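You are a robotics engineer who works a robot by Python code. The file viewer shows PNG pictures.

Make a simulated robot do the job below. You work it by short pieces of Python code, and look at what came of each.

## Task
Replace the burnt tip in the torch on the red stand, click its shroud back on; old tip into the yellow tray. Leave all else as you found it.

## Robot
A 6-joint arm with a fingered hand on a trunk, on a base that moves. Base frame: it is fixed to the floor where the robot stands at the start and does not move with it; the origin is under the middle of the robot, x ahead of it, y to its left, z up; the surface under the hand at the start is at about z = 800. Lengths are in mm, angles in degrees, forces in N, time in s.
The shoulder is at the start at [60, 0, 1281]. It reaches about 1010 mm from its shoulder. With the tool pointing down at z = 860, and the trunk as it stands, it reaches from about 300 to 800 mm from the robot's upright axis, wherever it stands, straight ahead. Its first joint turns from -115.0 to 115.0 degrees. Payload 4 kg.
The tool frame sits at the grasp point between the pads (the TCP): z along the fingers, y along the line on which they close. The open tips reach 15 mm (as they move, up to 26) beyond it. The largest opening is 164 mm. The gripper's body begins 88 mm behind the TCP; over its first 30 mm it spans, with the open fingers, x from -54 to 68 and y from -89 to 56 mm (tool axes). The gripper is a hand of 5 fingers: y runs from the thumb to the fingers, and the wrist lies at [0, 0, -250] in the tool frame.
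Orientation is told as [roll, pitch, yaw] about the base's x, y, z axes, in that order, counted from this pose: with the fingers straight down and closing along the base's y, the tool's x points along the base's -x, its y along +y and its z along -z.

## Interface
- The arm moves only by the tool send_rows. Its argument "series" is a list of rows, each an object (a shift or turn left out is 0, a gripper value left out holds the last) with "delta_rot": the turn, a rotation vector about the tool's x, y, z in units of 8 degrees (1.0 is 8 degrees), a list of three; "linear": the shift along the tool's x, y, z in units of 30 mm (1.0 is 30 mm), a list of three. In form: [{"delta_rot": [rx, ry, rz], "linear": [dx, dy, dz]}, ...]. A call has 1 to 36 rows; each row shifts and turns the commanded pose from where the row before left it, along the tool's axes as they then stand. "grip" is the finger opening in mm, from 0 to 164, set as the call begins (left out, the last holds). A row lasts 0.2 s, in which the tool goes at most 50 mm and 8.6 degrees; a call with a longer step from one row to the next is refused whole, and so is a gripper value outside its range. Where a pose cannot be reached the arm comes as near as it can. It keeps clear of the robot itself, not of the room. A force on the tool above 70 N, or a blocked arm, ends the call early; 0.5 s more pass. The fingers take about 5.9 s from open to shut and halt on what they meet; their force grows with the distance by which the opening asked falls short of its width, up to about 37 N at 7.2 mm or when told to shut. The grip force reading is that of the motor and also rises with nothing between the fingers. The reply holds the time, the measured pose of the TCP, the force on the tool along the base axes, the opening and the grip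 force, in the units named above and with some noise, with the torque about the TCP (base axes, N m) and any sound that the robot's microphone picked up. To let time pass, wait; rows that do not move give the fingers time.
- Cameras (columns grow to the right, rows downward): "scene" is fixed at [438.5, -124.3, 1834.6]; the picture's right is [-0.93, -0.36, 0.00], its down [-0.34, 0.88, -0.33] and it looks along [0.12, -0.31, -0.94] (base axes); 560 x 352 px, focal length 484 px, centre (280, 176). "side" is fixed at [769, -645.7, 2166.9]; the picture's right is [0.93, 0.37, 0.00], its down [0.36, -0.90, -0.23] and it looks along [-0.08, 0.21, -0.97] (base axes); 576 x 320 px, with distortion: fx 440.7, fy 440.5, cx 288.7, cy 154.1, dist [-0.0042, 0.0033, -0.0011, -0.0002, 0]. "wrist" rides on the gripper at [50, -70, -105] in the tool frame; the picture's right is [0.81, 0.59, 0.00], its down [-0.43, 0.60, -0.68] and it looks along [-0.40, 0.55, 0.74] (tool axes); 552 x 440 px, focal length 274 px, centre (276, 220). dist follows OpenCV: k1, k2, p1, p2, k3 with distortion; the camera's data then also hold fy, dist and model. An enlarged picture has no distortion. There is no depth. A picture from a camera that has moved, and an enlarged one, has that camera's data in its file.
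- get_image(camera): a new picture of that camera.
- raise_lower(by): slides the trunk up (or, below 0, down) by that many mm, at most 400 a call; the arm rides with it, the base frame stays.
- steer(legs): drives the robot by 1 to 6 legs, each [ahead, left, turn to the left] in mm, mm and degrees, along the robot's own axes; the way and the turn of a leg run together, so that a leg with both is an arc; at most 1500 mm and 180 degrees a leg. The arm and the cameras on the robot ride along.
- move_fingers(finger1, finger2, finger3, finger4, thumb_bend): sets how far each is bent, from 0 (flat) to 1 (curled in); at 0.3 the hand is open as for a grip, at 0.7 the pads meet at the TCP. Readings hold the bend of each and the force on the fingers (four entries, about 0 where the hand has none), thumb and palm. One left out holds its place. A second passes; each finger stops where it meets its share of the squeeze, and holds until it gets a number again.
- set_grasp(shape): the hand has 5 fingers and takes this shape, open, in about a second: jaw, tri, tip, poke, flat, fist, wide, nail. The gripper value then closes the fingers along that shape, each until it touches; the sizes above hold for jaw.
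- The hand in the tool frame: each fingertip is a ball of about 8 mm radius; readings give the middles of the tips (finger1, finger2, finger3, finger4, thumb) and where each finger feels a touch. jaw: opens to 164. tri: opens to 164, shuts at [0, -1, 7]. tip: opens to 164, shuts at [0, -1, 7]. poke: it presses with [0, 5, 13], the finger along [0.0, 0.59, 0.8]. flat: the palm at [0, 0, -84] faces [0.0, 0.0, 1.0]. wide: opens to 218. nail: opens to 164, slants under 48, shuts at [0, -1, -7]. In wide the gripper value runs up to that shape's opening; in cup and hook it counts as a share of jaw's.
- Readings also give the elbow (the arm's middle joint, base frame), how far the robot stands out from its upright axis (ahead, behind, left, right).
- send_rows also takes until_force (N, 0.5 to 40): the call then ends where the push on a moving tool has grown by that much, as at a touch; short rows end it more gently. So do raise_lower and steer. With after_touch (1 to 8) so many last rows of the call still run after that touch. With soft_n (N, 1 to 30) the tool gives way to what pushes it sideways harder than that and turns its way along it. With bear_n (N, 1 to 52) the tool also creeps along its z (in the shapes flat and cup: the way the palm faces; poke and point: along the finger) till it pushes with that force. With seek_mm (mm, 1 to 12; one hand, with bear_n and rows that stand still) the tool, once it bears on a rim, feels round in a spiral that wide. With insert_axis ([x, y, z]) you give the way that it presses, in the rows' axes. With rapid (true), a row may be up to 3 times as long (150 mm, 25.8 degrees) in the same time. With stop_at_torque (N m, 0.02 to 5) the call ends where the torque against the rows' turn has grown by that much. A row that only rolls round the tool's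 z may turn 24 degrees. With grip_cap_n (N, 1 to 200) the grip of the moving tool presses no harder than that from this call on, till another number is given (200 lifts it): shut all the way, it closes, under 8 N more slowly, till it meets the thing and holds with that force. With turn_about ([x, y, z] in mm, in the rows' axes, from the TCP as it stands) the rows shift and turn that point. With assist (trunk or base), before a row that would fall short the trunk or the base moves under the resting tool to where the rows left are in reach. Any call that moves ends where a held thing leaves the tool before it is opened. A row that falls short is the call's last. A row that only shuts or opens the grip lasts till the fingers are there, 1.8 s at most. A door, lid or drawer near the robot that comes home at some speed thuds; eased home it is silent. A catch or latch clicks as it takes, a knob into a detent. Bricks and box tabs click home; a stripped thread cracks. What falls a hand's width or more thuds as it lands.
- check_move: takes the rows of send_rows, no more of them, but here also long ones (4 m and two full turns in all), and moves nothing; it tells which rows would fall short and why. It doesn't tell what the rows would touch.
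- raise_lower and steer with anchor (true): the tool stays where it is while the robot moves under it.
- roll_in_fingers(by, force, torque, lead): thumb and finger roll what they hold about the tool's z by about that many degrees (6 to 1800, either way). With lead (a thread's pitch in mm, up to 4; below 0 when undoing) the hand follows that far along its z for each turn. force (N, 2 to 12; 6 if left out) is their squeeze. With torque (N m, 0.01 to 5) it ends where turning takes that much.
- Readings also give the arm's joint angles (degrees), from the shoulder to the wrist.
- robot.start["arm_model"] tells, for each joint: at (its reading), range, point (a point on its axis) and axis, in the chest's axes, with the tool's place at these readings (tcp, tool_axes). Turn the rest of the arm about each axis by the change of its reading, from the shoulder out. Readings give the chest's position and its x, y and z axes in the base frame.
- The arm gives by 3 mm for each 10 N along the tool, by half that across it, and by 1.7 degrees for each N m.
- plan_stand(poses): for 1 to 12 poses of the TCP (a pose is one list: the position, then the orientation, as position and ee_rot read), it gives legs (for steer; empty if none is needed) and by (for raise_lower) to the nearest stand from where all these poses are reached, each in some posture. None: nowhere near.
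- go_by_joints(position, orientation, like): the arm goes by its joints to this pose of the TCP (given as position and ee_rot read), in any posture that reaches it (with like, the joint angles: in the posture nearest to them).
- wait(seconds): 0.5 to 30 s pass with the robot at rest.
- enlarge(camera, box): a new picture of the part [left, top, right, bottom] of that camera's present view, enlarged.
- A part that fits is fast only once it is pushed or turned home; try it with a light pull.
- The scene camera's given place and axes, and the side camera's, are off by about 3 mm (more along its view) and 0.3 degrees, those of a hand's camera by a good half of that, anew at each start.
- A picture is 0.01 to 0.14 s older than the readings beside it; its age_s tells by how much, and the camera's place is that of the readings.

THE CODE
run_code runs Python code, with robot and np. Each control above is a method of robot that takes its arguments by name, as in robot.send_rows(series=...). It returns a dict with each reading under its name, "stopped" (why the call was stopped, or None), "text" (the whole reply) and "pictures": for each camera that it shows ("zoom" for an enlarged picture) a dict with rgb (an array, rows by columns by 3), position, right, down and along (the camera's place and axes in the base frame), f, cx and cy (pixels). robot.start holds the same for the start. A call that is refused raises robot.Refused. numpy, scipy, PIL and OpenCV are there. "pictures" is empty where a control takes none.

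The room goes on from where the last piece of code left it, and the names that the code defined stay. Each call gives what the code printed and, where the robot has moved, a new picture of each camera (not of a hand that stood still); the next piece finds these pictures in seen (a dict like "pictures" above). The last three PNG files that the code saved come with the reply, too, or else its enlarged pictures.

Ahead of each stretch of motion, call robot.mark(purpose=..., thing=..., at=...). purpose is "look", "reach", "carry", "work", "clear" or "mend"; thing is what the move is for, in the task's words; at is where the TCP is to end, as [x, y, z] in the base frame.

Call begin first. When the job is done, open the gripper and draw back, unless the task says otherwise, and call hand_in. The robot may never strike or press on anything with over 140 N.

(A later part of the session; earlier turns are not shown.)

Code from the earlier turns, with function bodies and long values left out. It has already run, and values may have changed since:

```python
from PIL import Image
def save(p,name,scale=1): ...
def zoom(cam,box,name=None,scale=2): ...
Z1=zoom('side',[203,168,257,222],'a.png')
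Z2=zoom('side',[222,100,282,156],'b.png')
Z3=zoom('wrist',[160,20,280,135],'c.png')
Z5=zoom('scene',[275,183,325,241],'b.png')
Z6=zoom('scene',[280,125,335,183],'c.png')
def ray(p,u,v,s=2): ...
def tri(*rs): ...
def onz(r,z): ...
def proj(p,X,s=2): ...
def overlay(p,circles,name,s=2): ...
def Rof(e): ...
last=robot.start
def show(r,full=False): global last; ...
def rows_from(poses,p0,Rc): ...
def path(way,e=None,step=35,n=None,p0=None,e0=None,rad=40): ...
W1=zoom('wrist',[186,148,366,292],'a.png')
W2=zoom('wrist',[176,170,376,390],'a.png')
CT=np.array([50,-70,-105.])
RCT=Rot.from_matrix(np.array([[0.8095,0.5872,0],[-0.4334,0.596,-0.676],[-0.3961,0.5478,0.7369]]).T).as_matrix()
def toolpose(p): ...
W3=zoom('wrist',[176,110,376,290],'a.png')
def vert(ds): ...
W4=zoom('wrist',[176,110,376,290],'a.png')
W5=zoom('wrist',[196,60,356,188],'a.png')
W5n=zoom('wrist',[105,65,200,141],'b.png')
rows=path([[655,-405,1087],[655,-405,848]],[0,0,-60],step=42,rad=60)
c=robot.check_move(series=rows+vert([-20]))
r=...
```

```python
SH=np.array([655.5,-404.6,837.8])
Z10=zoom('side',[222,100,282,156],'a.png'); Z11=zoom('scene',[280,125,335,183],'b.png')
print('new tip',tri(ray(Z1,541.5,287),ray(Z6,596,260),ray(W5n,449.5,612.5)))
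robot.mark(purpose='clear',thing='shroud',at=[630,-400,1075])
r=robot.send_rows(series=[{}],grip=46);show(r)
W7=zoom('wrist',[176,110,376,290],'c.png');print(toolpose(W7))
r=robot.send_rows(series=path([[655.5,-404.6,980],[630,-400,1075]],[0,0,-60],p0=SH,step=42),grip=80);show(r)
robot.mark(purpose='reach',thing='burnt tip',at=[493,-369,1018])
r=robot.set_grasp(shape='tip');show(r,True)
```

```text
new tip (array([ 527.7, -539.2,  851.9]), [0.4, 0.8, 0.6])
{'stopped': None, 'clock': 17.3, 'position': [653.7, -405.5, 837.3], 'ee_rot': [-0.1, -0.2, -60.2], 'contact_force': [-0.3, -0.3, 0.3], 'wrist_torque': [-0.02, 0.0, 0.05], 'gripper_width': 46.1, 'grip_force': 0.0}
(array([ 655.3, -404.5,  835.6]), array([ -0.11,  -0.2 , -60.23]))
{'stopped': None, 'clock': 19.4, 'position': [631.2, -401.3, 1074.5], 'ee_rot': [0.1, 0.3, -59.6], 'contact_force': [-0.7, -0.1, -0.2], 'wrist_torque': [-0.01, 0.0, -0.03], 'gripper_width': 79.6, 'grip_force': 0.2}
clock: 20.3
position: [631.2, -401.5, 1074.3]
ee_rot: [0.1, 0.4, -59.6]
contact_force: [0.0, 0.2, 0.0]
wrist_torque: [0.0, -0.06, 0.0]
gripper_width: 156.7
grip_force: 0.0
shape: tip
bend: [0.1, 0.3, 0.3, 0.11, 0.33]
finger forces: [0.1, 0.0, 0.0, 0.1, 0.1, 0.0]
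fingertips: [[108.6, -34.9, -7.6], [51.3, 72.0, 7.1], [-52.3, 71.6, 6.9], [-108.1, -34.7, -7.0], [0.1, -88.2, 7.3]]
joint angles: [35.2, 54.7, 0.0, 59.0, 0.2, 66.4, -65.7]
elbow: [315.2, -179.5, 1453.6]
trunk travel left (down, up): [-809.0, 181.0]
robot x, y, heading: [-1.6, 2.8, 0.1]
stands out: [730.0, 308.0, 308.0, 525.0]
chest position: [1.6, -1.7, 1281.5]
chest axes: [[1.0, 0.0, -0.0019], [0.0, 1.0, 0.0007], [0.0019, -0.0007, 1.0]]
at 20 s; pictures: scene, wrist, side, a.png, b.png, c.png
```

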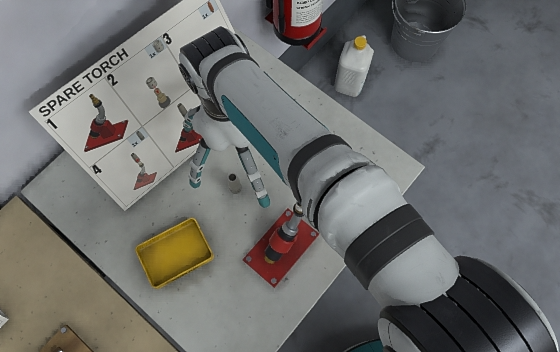

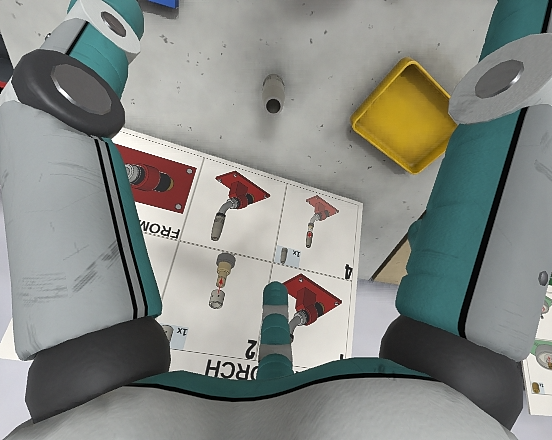

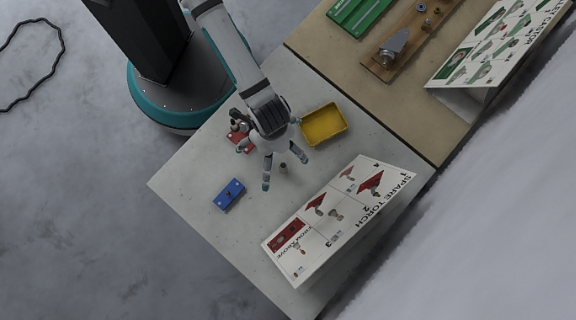

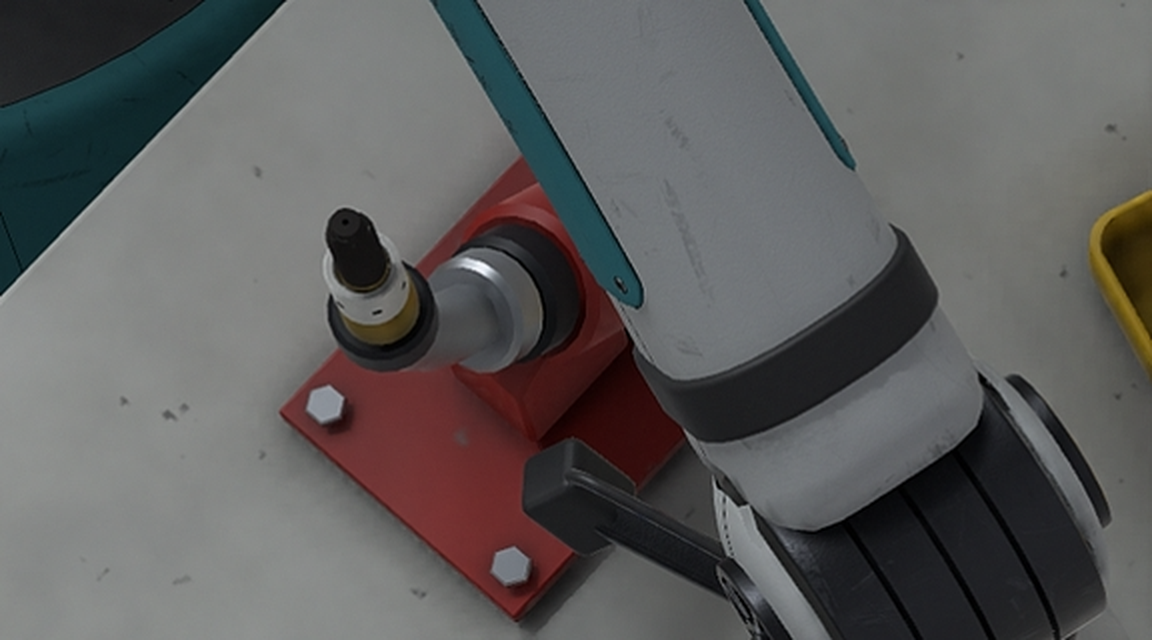

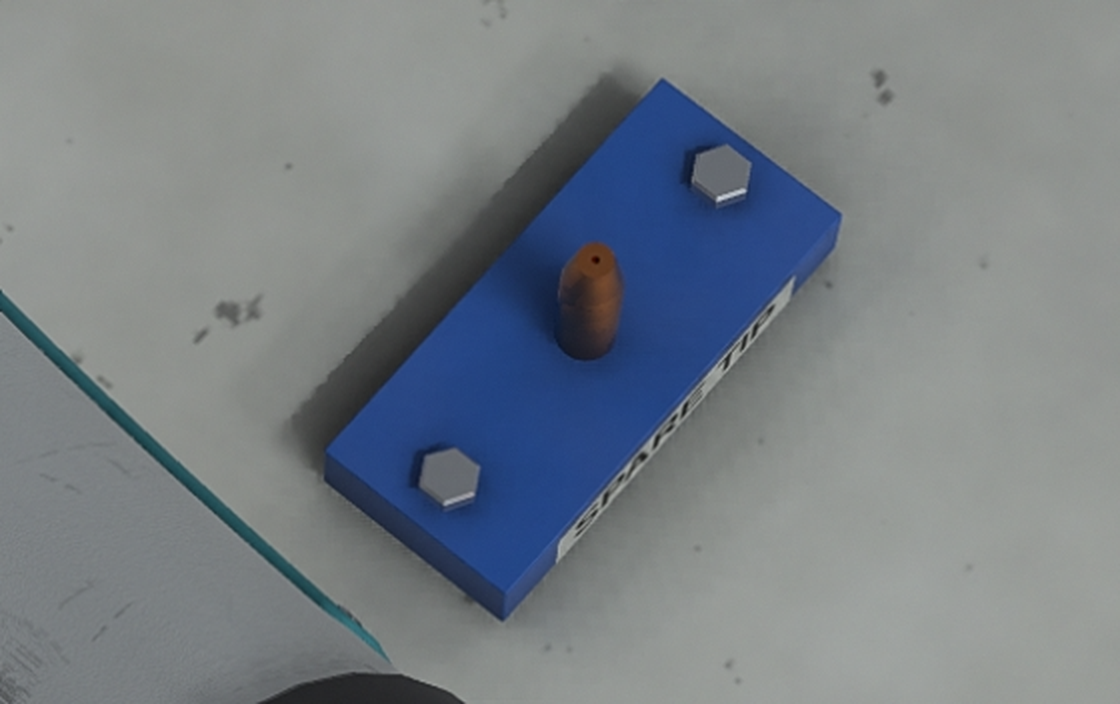

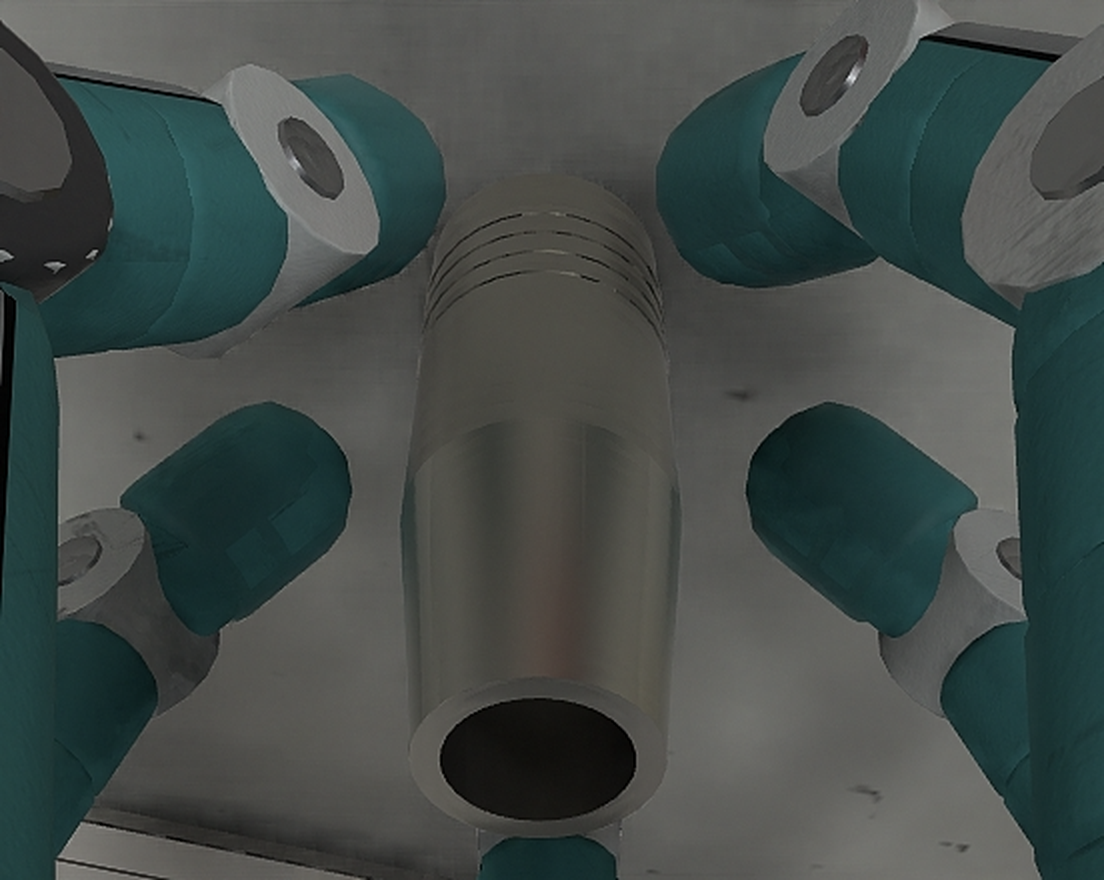

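```python
r=robot.send_rows(series=path([[493,-368.5,1076],[493,-368.5,1052]],[0,0,-60],n=20),grip=34);show(r,True)
W8=zoom('wrist',[206,105,346,217],'a.png');print(toolpose(W8))
```

```text
clock: 24.7
position: [492.6, -365.9, 1052.7]
ee_rot: [0.0, 0.0, -60.1]
contact_force: [0.1, -0.7, -0.3]
wrist_torque: [-0.04, 0.02, 0.02]
gripper_width: 33.8
grip_force: 0.1
shape: tip
bend: [0.0, 0.62, 0.62, 0.0, 0.62]
finger forces: [0.0, 0.0, 0.0, 0.0, 0.0, 0.1]
fingertips: [[112.0, -36.3, -11.3], [14.1, 19.4, 5.5], [-15.4, 19.5, 6.4], [-111.2, -37.4, -10.6], [-0.8, -24.8, 6.8]]
joint angles: [40.4, 35.8, 0.0, 96.2, 0.0, 47.8, -70.3]
elbow: [240.2, -153.4, 1544.6]
joints allow a turn about the tool's z of: [240.0, -100.0]
trunk travel left (down, up): [-809.0, 181.0]
robot x, y, heading: [-1.6, 2.8, 0.1]
stands out: [559.0, 308.0, 308.0, 496.0]
chest position: [1.1, -0.8, 1281.3]
chest axes: [[1.0, 0.0, -0.0013], [0.0, 1.0, 0.0006], [0.0013, -0.0006, 1.0]]
(array([ 492.8, -365.8, 1051.2]), array([ 3.000e-02, -2.900e-01, -6.007e+01]))
at 25 s; pictures: scene, wrist, side, a.png
```

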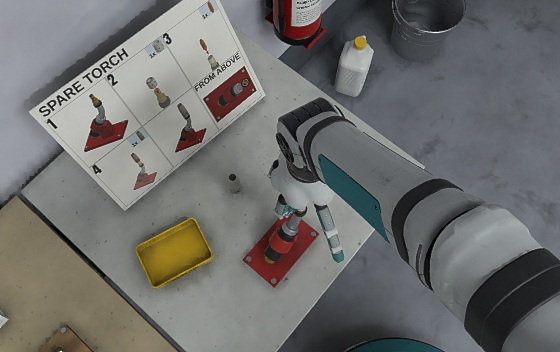

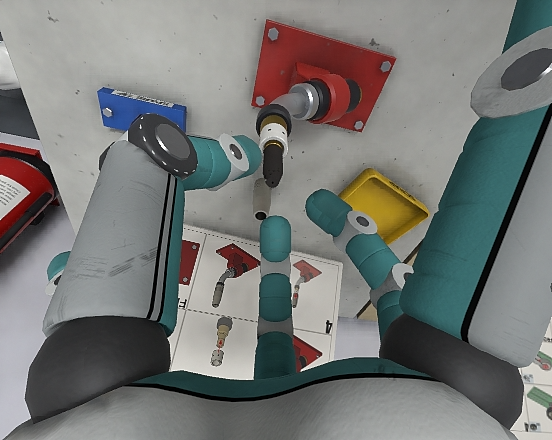

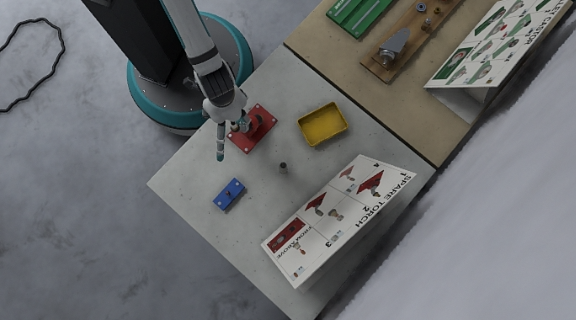

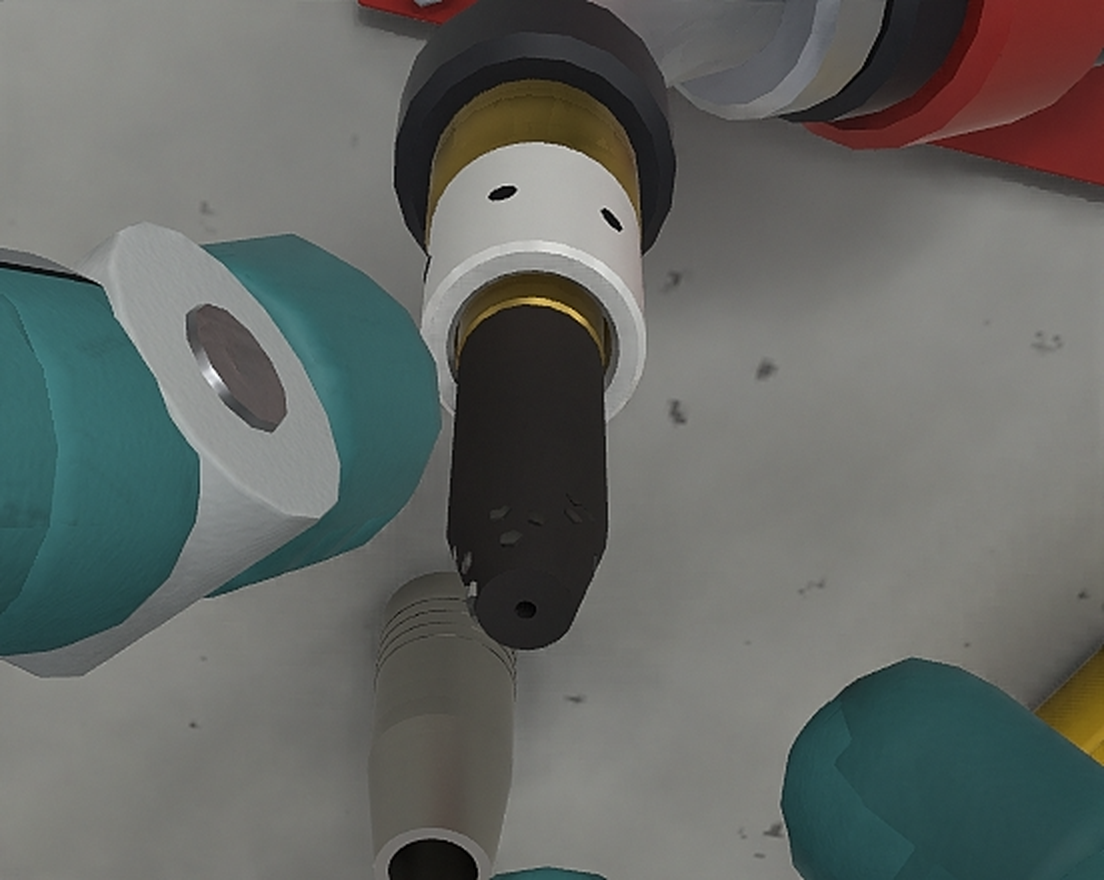

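```python
print('old tip',tri(ray(W2,549,340.5),ray(W1,557,145),ray(W3,541,716),ray(W8,525,609),ray(Z3,276,574),ray(Z2,346,221),ray(Z5,580,175)))
def tf(p):
    q=dict(p);q['position']=CT;q['right']=RCT[:,0];q['down']=RCT[:,1];q['along']=RCT[:,2];return q
c=onz(ray(tf(W8),525,609),21.0);print(c)
overlay(tf(W8),[(c,3.6),(c+[0,0,9],6),(c+[0,0,34],6),(c+[0,0,34],9.5),(c+[0,0,52],9.5),(c+[0,0,68],13.5)],'a.png')
```

```text
old tip (array([ 493.2, -368.6, 1031. ]), [1.1, 1.0, 0.2, 0.3, 1.6, 0.7, 1.5])
[-2.8 -0.4 21. ]
at 25 s; pictures: a.png
```

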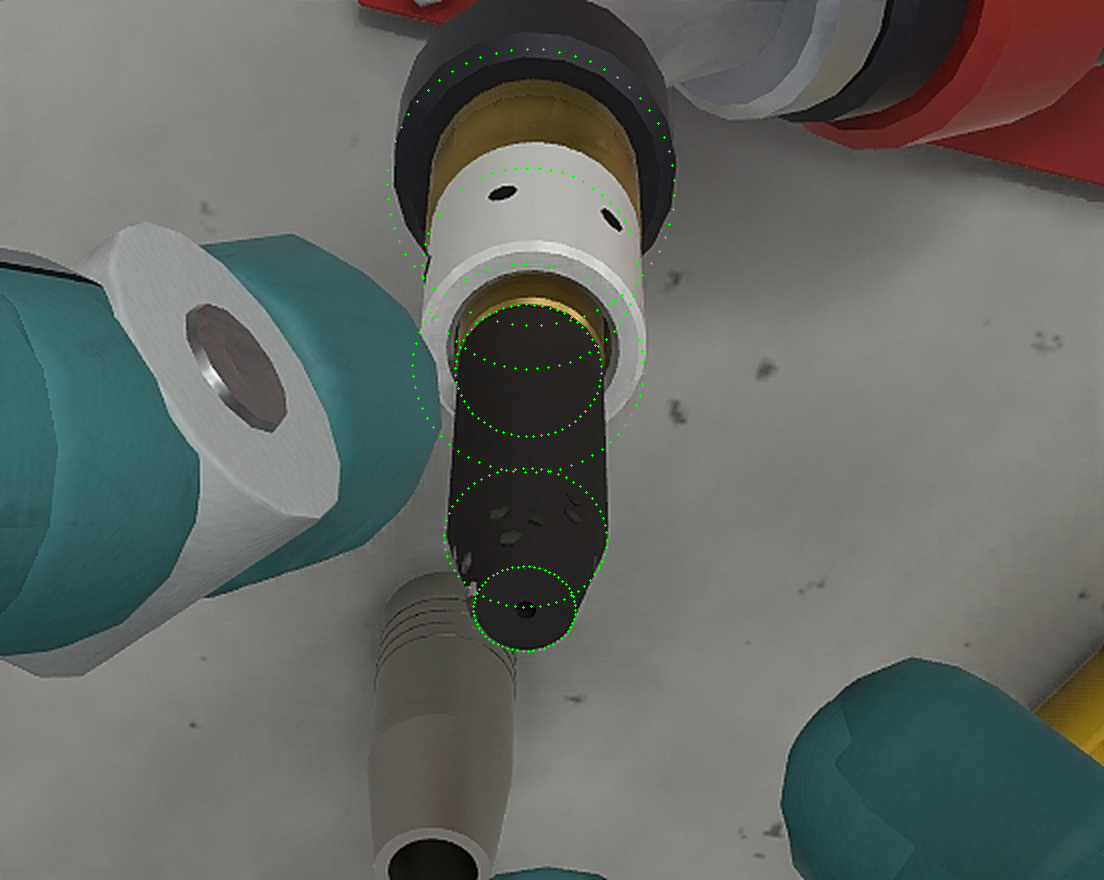

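```python
def tl(d,n):
    t=np.arange(n+1)/n;u=np.diff(3*t**2-2*t**3)
    return [{'linear':(np.array(d)*x/30).tolist()} for x in u]
r=robot.send_rows(series=tl([-2.7,0,34],4),grip=22);show(r,True)
W9=zoom('wrist',[206,150,346,262],'a.png');print(toolpose(W9))
```

```text
clock: 26.1
position: [494.9, -370.0, 1018.0]
ee_rot: [0.0, -0.1, -60.1]
contact_force: [0.0, -0.5, -0.1]
wrist_torque: [0.06, 0.03, 0.0]
gripper_width: 21.2
grip_force: 0.0
shape: tip
bend: [0.0, 0.64, 0.64, 0.0, 0.65]
finger forces: [0.0, 0.0, 0.1, 0.0, 0.0, 0.0]
fingertips: [[113.7, -37.4, -11.3], [12.5, 16.6, 6.8], [-12.2, 16.8, 7.6], [-112.1, -36.4, -10.3], [-0.2, -21.3, 6.9]]
joint angles: [40.5, 39.5, 0.0, 95.6, 0.0, 44.6, -70.4]
elbow: [257.4, -166.3, 1531.0]
joints allow a turn about the tool's z of: [240.0, -100.0]
trunk travel left (down, up): [-809.0, 181.0]
robot x, y, heading: [-1.6, 2.8, 0.1]
stands out: [557.0, 308.0, 308.0, 497.0]
chest position: [1.1, -0.9, 1281.3]
chest axes: [[1.0, 0.0, -0.0013], [0.0, 1.0, 0.0006], [0.0013, -0.0006, 1.0]]
(array([ 495. , -367.3, 1017.9]), array([  0.13,  -0.29, -60.21]))
at 26 s; pictures: scene, wrist, side, a.png
```

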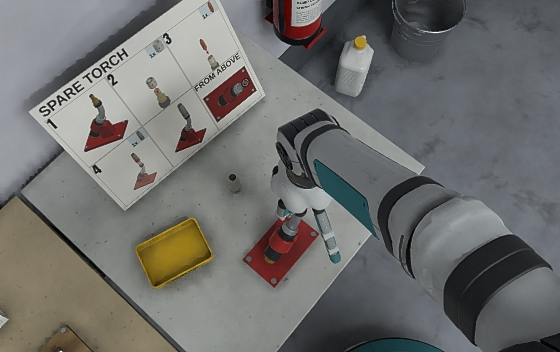

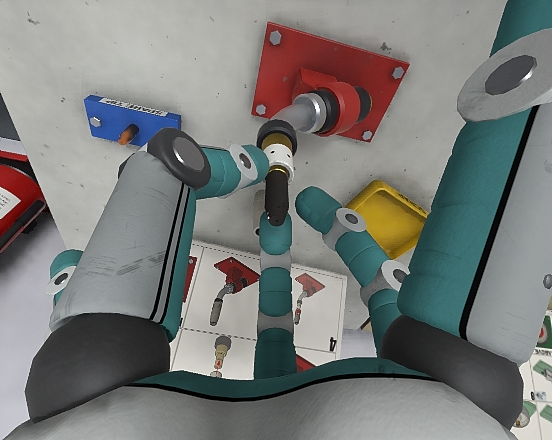

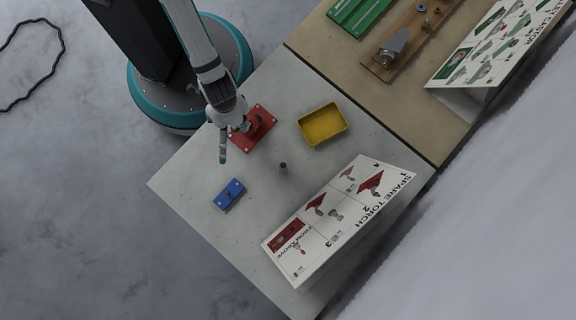

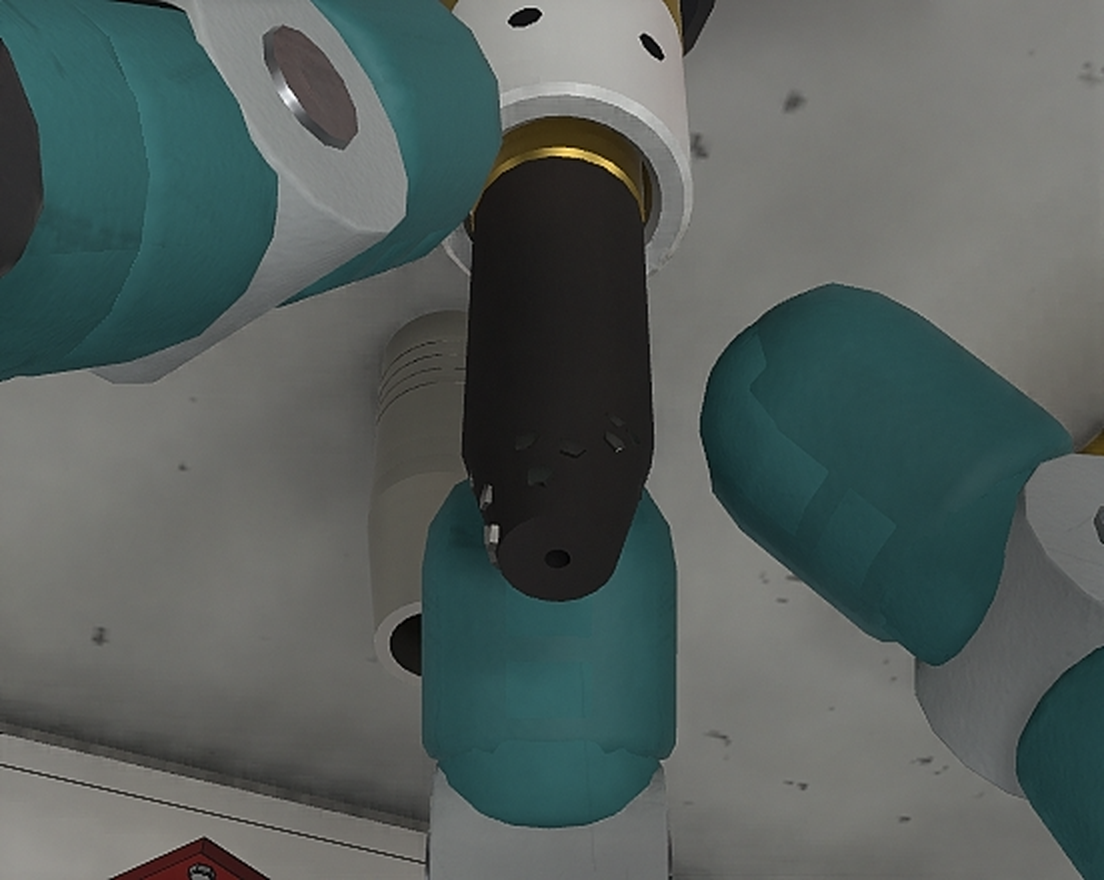

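```python
print(onz(ray(tf(W9),557.5,558),-13.0))
robot.mark(purpose='work',thing='burnt tip',at=[494,-368.5,1026])
r=robot.roll_in_fingers(by=-90,force=10,lead=-1.25);show(r,True)
W10=zoom('wrist',[206,150,346,262],'a.png');print(toolpose(W10))
```

```text
[  0.4  -1.  -13. ]
clock: 37.4
position: [494.9, -369.6, 1019.7]
ee_rot: [-0.3, 0.1, -30.3]
contact_force: [0.0, 0.3, 0.1]
mean force: [0.35, -0.16, 0.01]
wrist_torque: [-0.05, 0.02, 0.0]
gripper_width: 14.9
grip_force: 0.1
shape: tip
bend: [0.1, 0.66, 0.66, 0.09, 0.66]
finger forces: [0.0, 0.0, 0.0, 0.0, 0.0, 0.0]
fingertips: [[108.3, -35.7, -6.2], [7.7, 13.0, 7.0], [-9.8, 12.0, 7.3], [-109.0, -34.7, -6.9], [-0.3, -14.1, 5.8]]
joint angles: [40.3, 39.7, 0.0, 95.3, -0.4, 45.0, -99.6]
elbow: [256.8, -163.6, 1528.2]
trunk travel left (down, up): [-809.0, 181.0]
robot x, y, heading: [-1.6, 2.8, 0.1]
stands out: [584.0, 308.0, 308.0, 468.0]
chest position: [1.1, -0.9, 1281.3]
chest axes: [[1.0, 0.0, -0.0014], [0.0, 1.0, 0.0006], [0.0014, -0.0006, 1.0]]
fingers rolled: -90.0
strokes: 2
(array([ 494.1, -368.3, 1019. ]), array([ -0.17,   0.  , -30.4 ]))
at 37 s; pictures: scene, wrist, side, a.png
```

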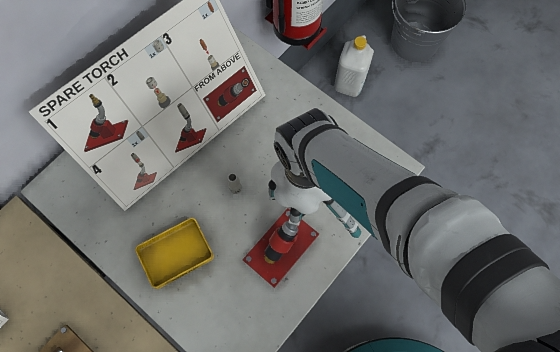

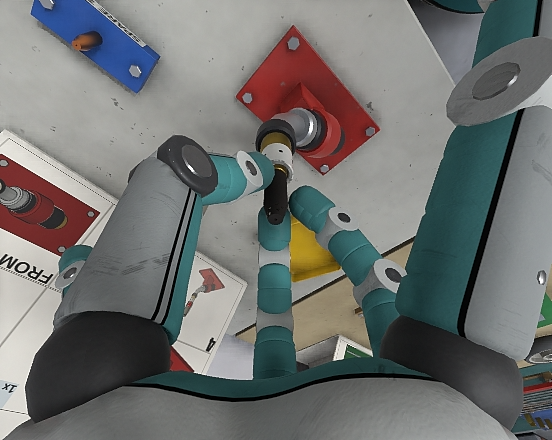

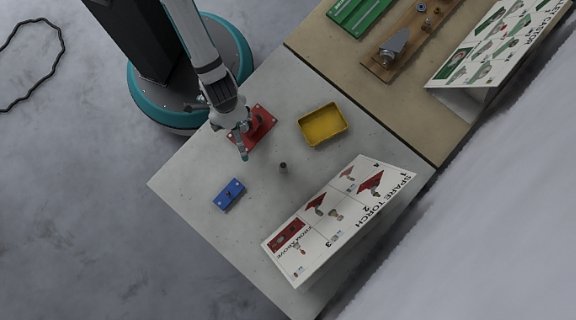

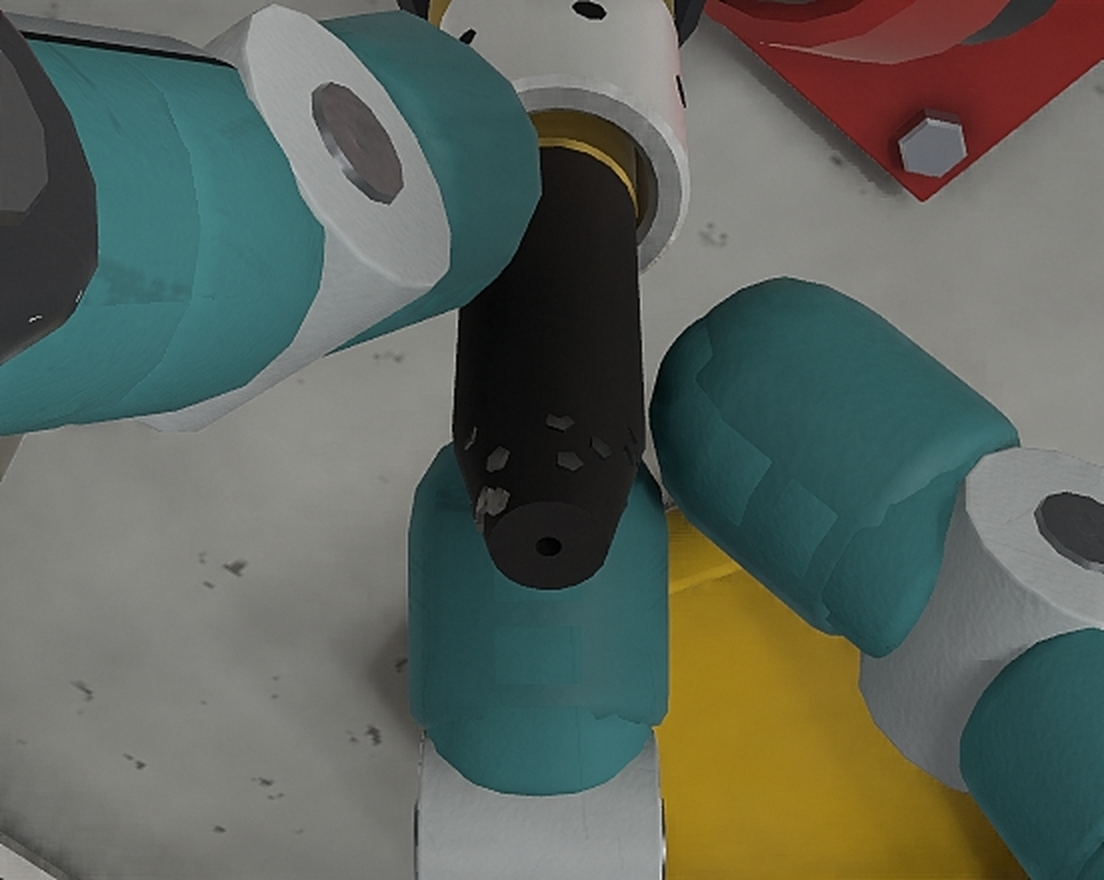

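```python
r=robot.roll_in_fingers(by=-1800,force=8,lead=-1.25);show(r,True)
W11=zoom('wrist',[206,130,346,242],'a.png');print(toolpose(W11))
```

```text
clock: 104.8
position: [502.6, -371.9, 1020.7]
ee_rot: [1.2, 0.3, -34.4]
contact_force: [0.1, -0.3, -0.3]
mean force: [0.2, 0.15, 0.0]
wrist_torque: [0.01, -0.01, 0.02]
gripper_width: 17.2
grip_force: 0.0
shape: tip
bend: [0.12, 0.66, 0.66, 0.01, 0.66]
finger forces: [0.0, 0.0, 0.0, 0.1, 0.0, 0.0]
fingertips: [[104.9, -34.8, -4.6], [9.9, 12.3, 6.6], [-8.6, 12.6, 7.0], [-109.4, -35.9, -7.9], [0.6, -16.3, 6.0]]
joint angles: [40.6, 40.5, 0.0, 93.4, 1.6, 46.5, -97.3]
elbow: [255.4, -167.6, 1524.1]
trunk travel left (down, up): [-809.0, 181.0]
robot x, y, heading: [-1.6, 2.8, 0.1]
stands out: [585.0, 308.0, 308.0, 477.0]
chest position: [1.1, -0.9, 1281.3]
chest axes: [[1.0, 0.0, -0.0014], [0.0, 1.0, 0.0006], [0.0014, -0.0006, 1.0]]
fingers rolled: -669.0
strokes: 8
(array([ 502. , -370.8, 1021.4]), array([  1.22,   0.35, -34.46]))
at 105 s; pictures: scene, wrist, side, a.png
```

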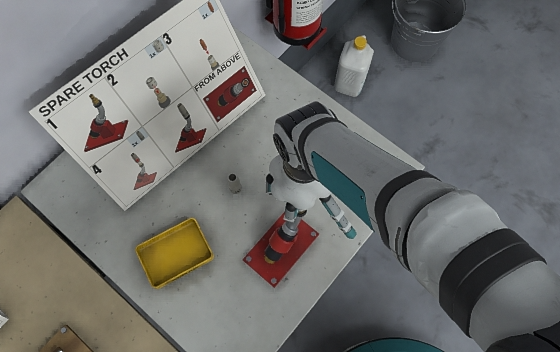

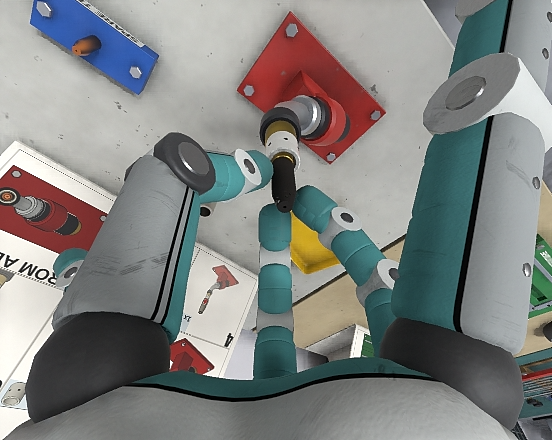

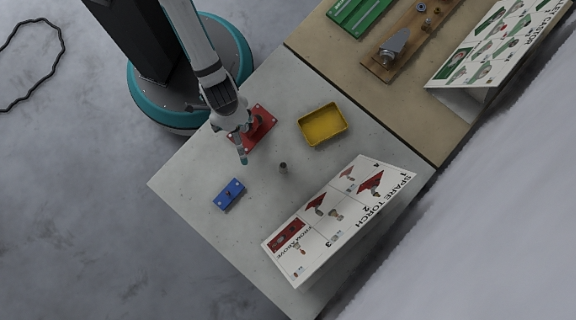

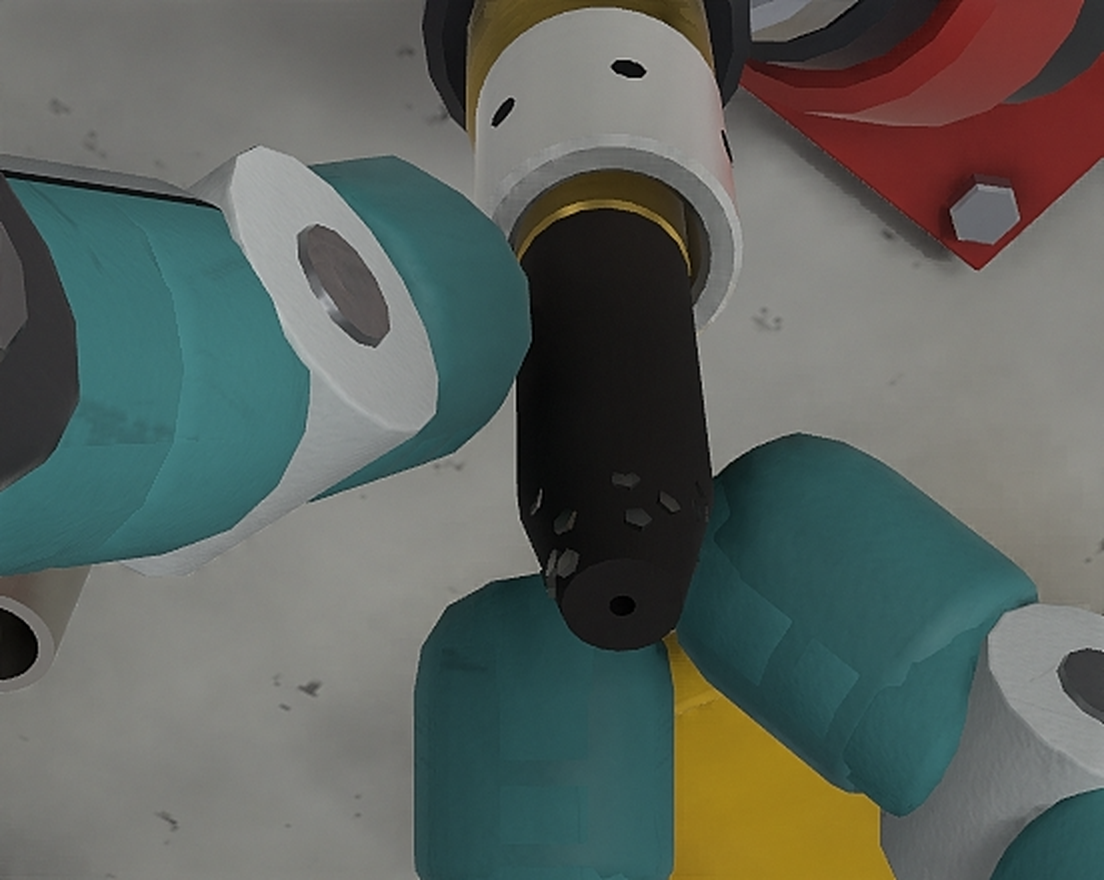

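```python
print([k for k in r.keys()], r['stopped'])
W11b=zoom('wrist',[250,135,320,191],'a.png')
Z12=zoom('side',[205,95,265,150],'b.png'); Z13=zoom('scene',[275,183,325,241],'c.png')
for p,uv in ((W9,(557.5,558)),(W10,(548,546)),(W11,(622,605))):
    o,d=ray(p,*uv); t=((np.array([493.2,-368.6])-o[:2])@d[:2])/(d[:2]@d[:2]); print((o+t*d).round(1))
```

```text
['stopped', 'text', 'clock', 'position', 'ee_rot', 'contact_force', 'mean force', 'wrist_torque', 'gripper_width', 'grip_force', 'shape', 'bend', 'finger forces', 'fingertips', 'joint angles', 'elbow', 'trunk travel left (down, up)', 'robot x, y, heading', 'stands out', 'chest position', 'chest axes', 'fingers rolled', 'strokes', 'pictures'] None
[ 493.3 -367.3 1031.5]
[ 493.6 -369.4 1030.9]
[ 493.9 -370.2 1031.8]
at 105 s; pictures: a.png, b.png, c.png
```

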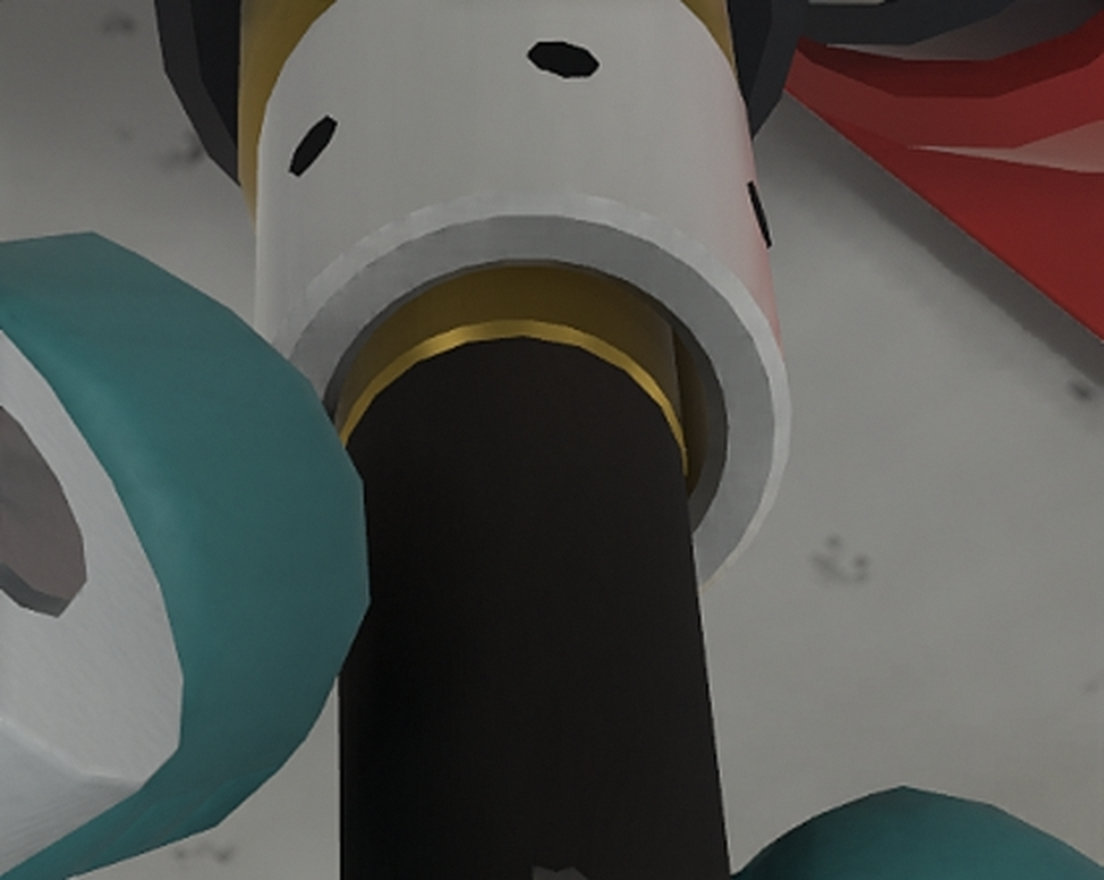

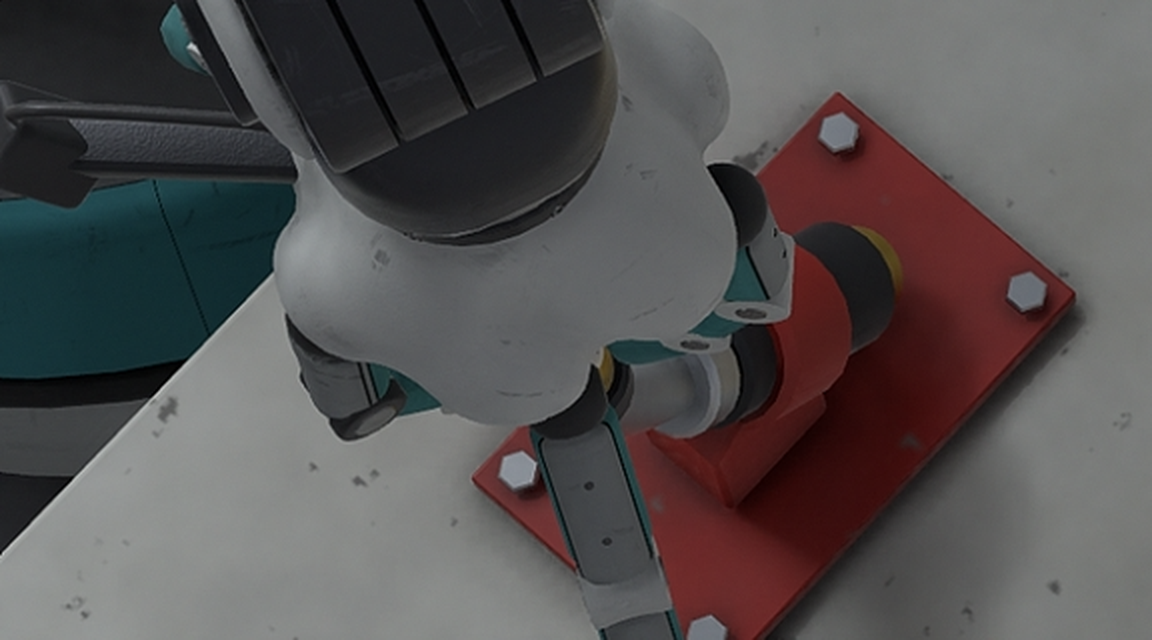

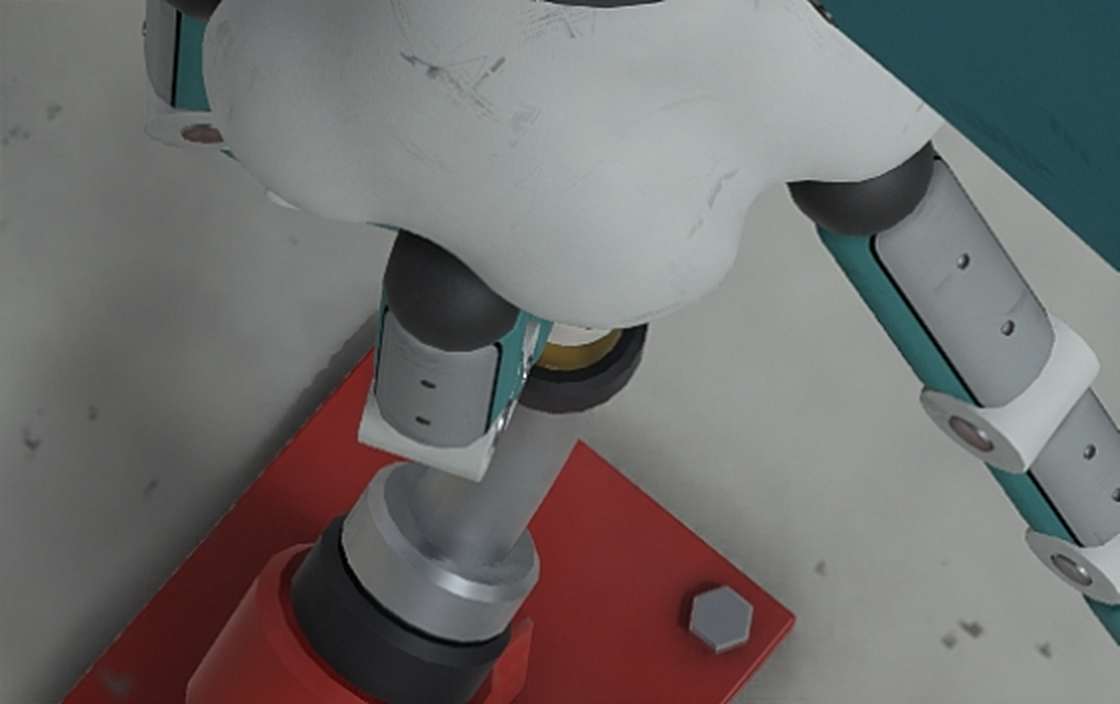

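```python
AX=np.array([493.2,-368.6])
def zax(p,uv,rad=0):
    o,d=ray(p,*uv); h=np.linalg.norm(d[:2]); t=((AX-o[:2])@d[:2]/h-rad)/h; return (o+t*d)[2]
for p,a,b,c in ((W8,(525,609),(531,297),(534,271)),(W9,(557.5,558),(560,147),(563,116)),(W10,(548,546),(550,138),(555,109)),(W11,(622,605),(602,200),(606,169))):
    print(round(zax(p,a)-zax(p,b,6.3),2),round(zax(p,a)-zax(p,c,7),2))
print(onz(ray(tf(W10),548,546),-11.8),onz(ray(tf(W11),622,605),-10.3))
```

```text
34.09 37.17
33.94 36.72
34.7 37.34
34.16 36.97
[ -0.2  -1.2 -11.8] [  7.   -3.8 -10.3]
at 105 s; pictures: none, as the robot has not moved
```

```python
robot.mark(purpose='mend',thing='burnt tip',at=[494,-368.3,1018.5])
p0=np.array([502.3,-371.4,1021.1]);e0=[1.2,0.32,-34.4]
tipw=p0+Rof(e0)@np.array([7.0,-3.8,-10.3]);print(tipw)
tgt=tipw-Rof([0,0,-34.4])@np.array([0,-1,-12.6]);print(tgt)
r=robot.send_rows(series=path([tgt],[0,0,-34.4],p0=p0,e0=e0,n=3),grip=22);show(r)
W12=zoom('wrist',[206,150,346,262],'a.png');print(toolpose(W12))
```

```text
[ 494.30311266 -370.79026091 1031.35709565]
[ 494.86807967 -369.96514741 1018.75709565]
{'stopped': None, 'clock': 105.8, 'position': [493.2, -369.5, 1017.5], 'ee_rot': [0.3, 0.1, -34.5], 'contact_force': [-0.1, -0.1, 0.7], 'wrist_torque': [-0.02, 0.0, 0.02], 'gripper_width': 22.4, 'grip_force': 0.0}
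(array([ 493.8, -369.1, 1018.4]), array([  0.38,  -0.06, -34.43]))
at 106 s; pictures: scene, wrist, side, a.png
```

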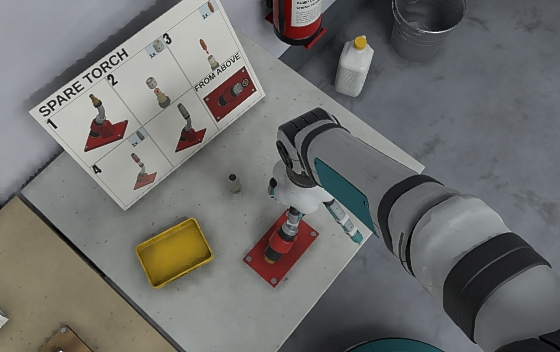

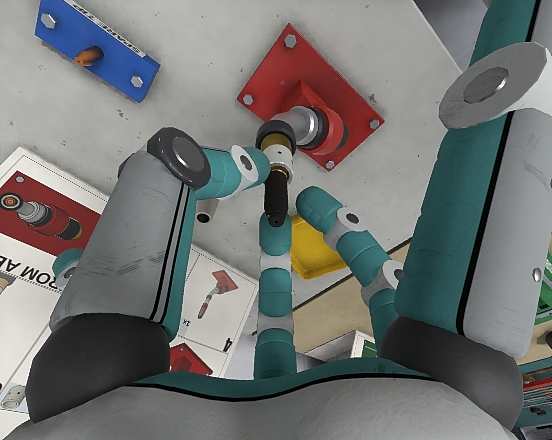

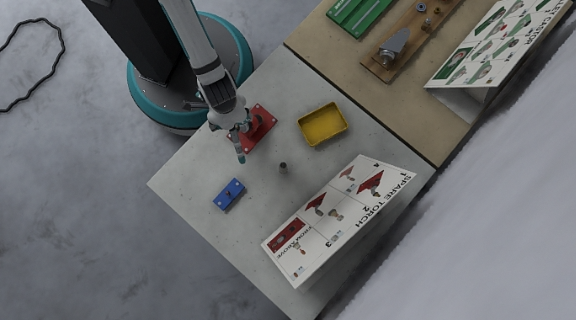

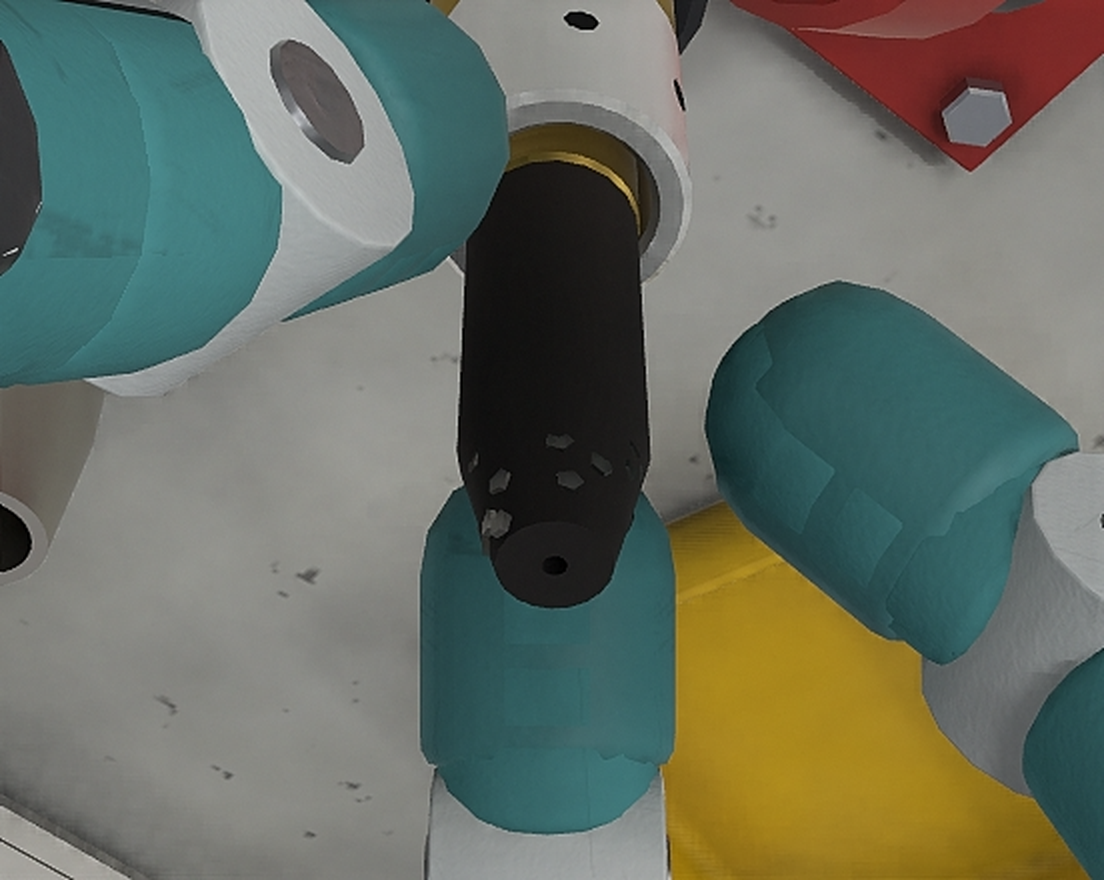

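```python
p=zoom('scene',[178,0,236,58]); im=Image.fromarray(p['rgb']).crop((220,0,360,130)).resize((1120,1040),Image.BICUBIC); im.save('a.png')
p=zoom('scene',[178,25,236,83]); im=Image.fromarray(p['rgb']).crop((200,60,400,270)).resize((1000,1050),Image.BICUBIC); im.save('b.png')
print(onz(ray(tf(W12),554.5,565),-13))
```

```text
[ -0.1  -0.6 -13. ]
at 106 s; pictures: a.png, b.png
```

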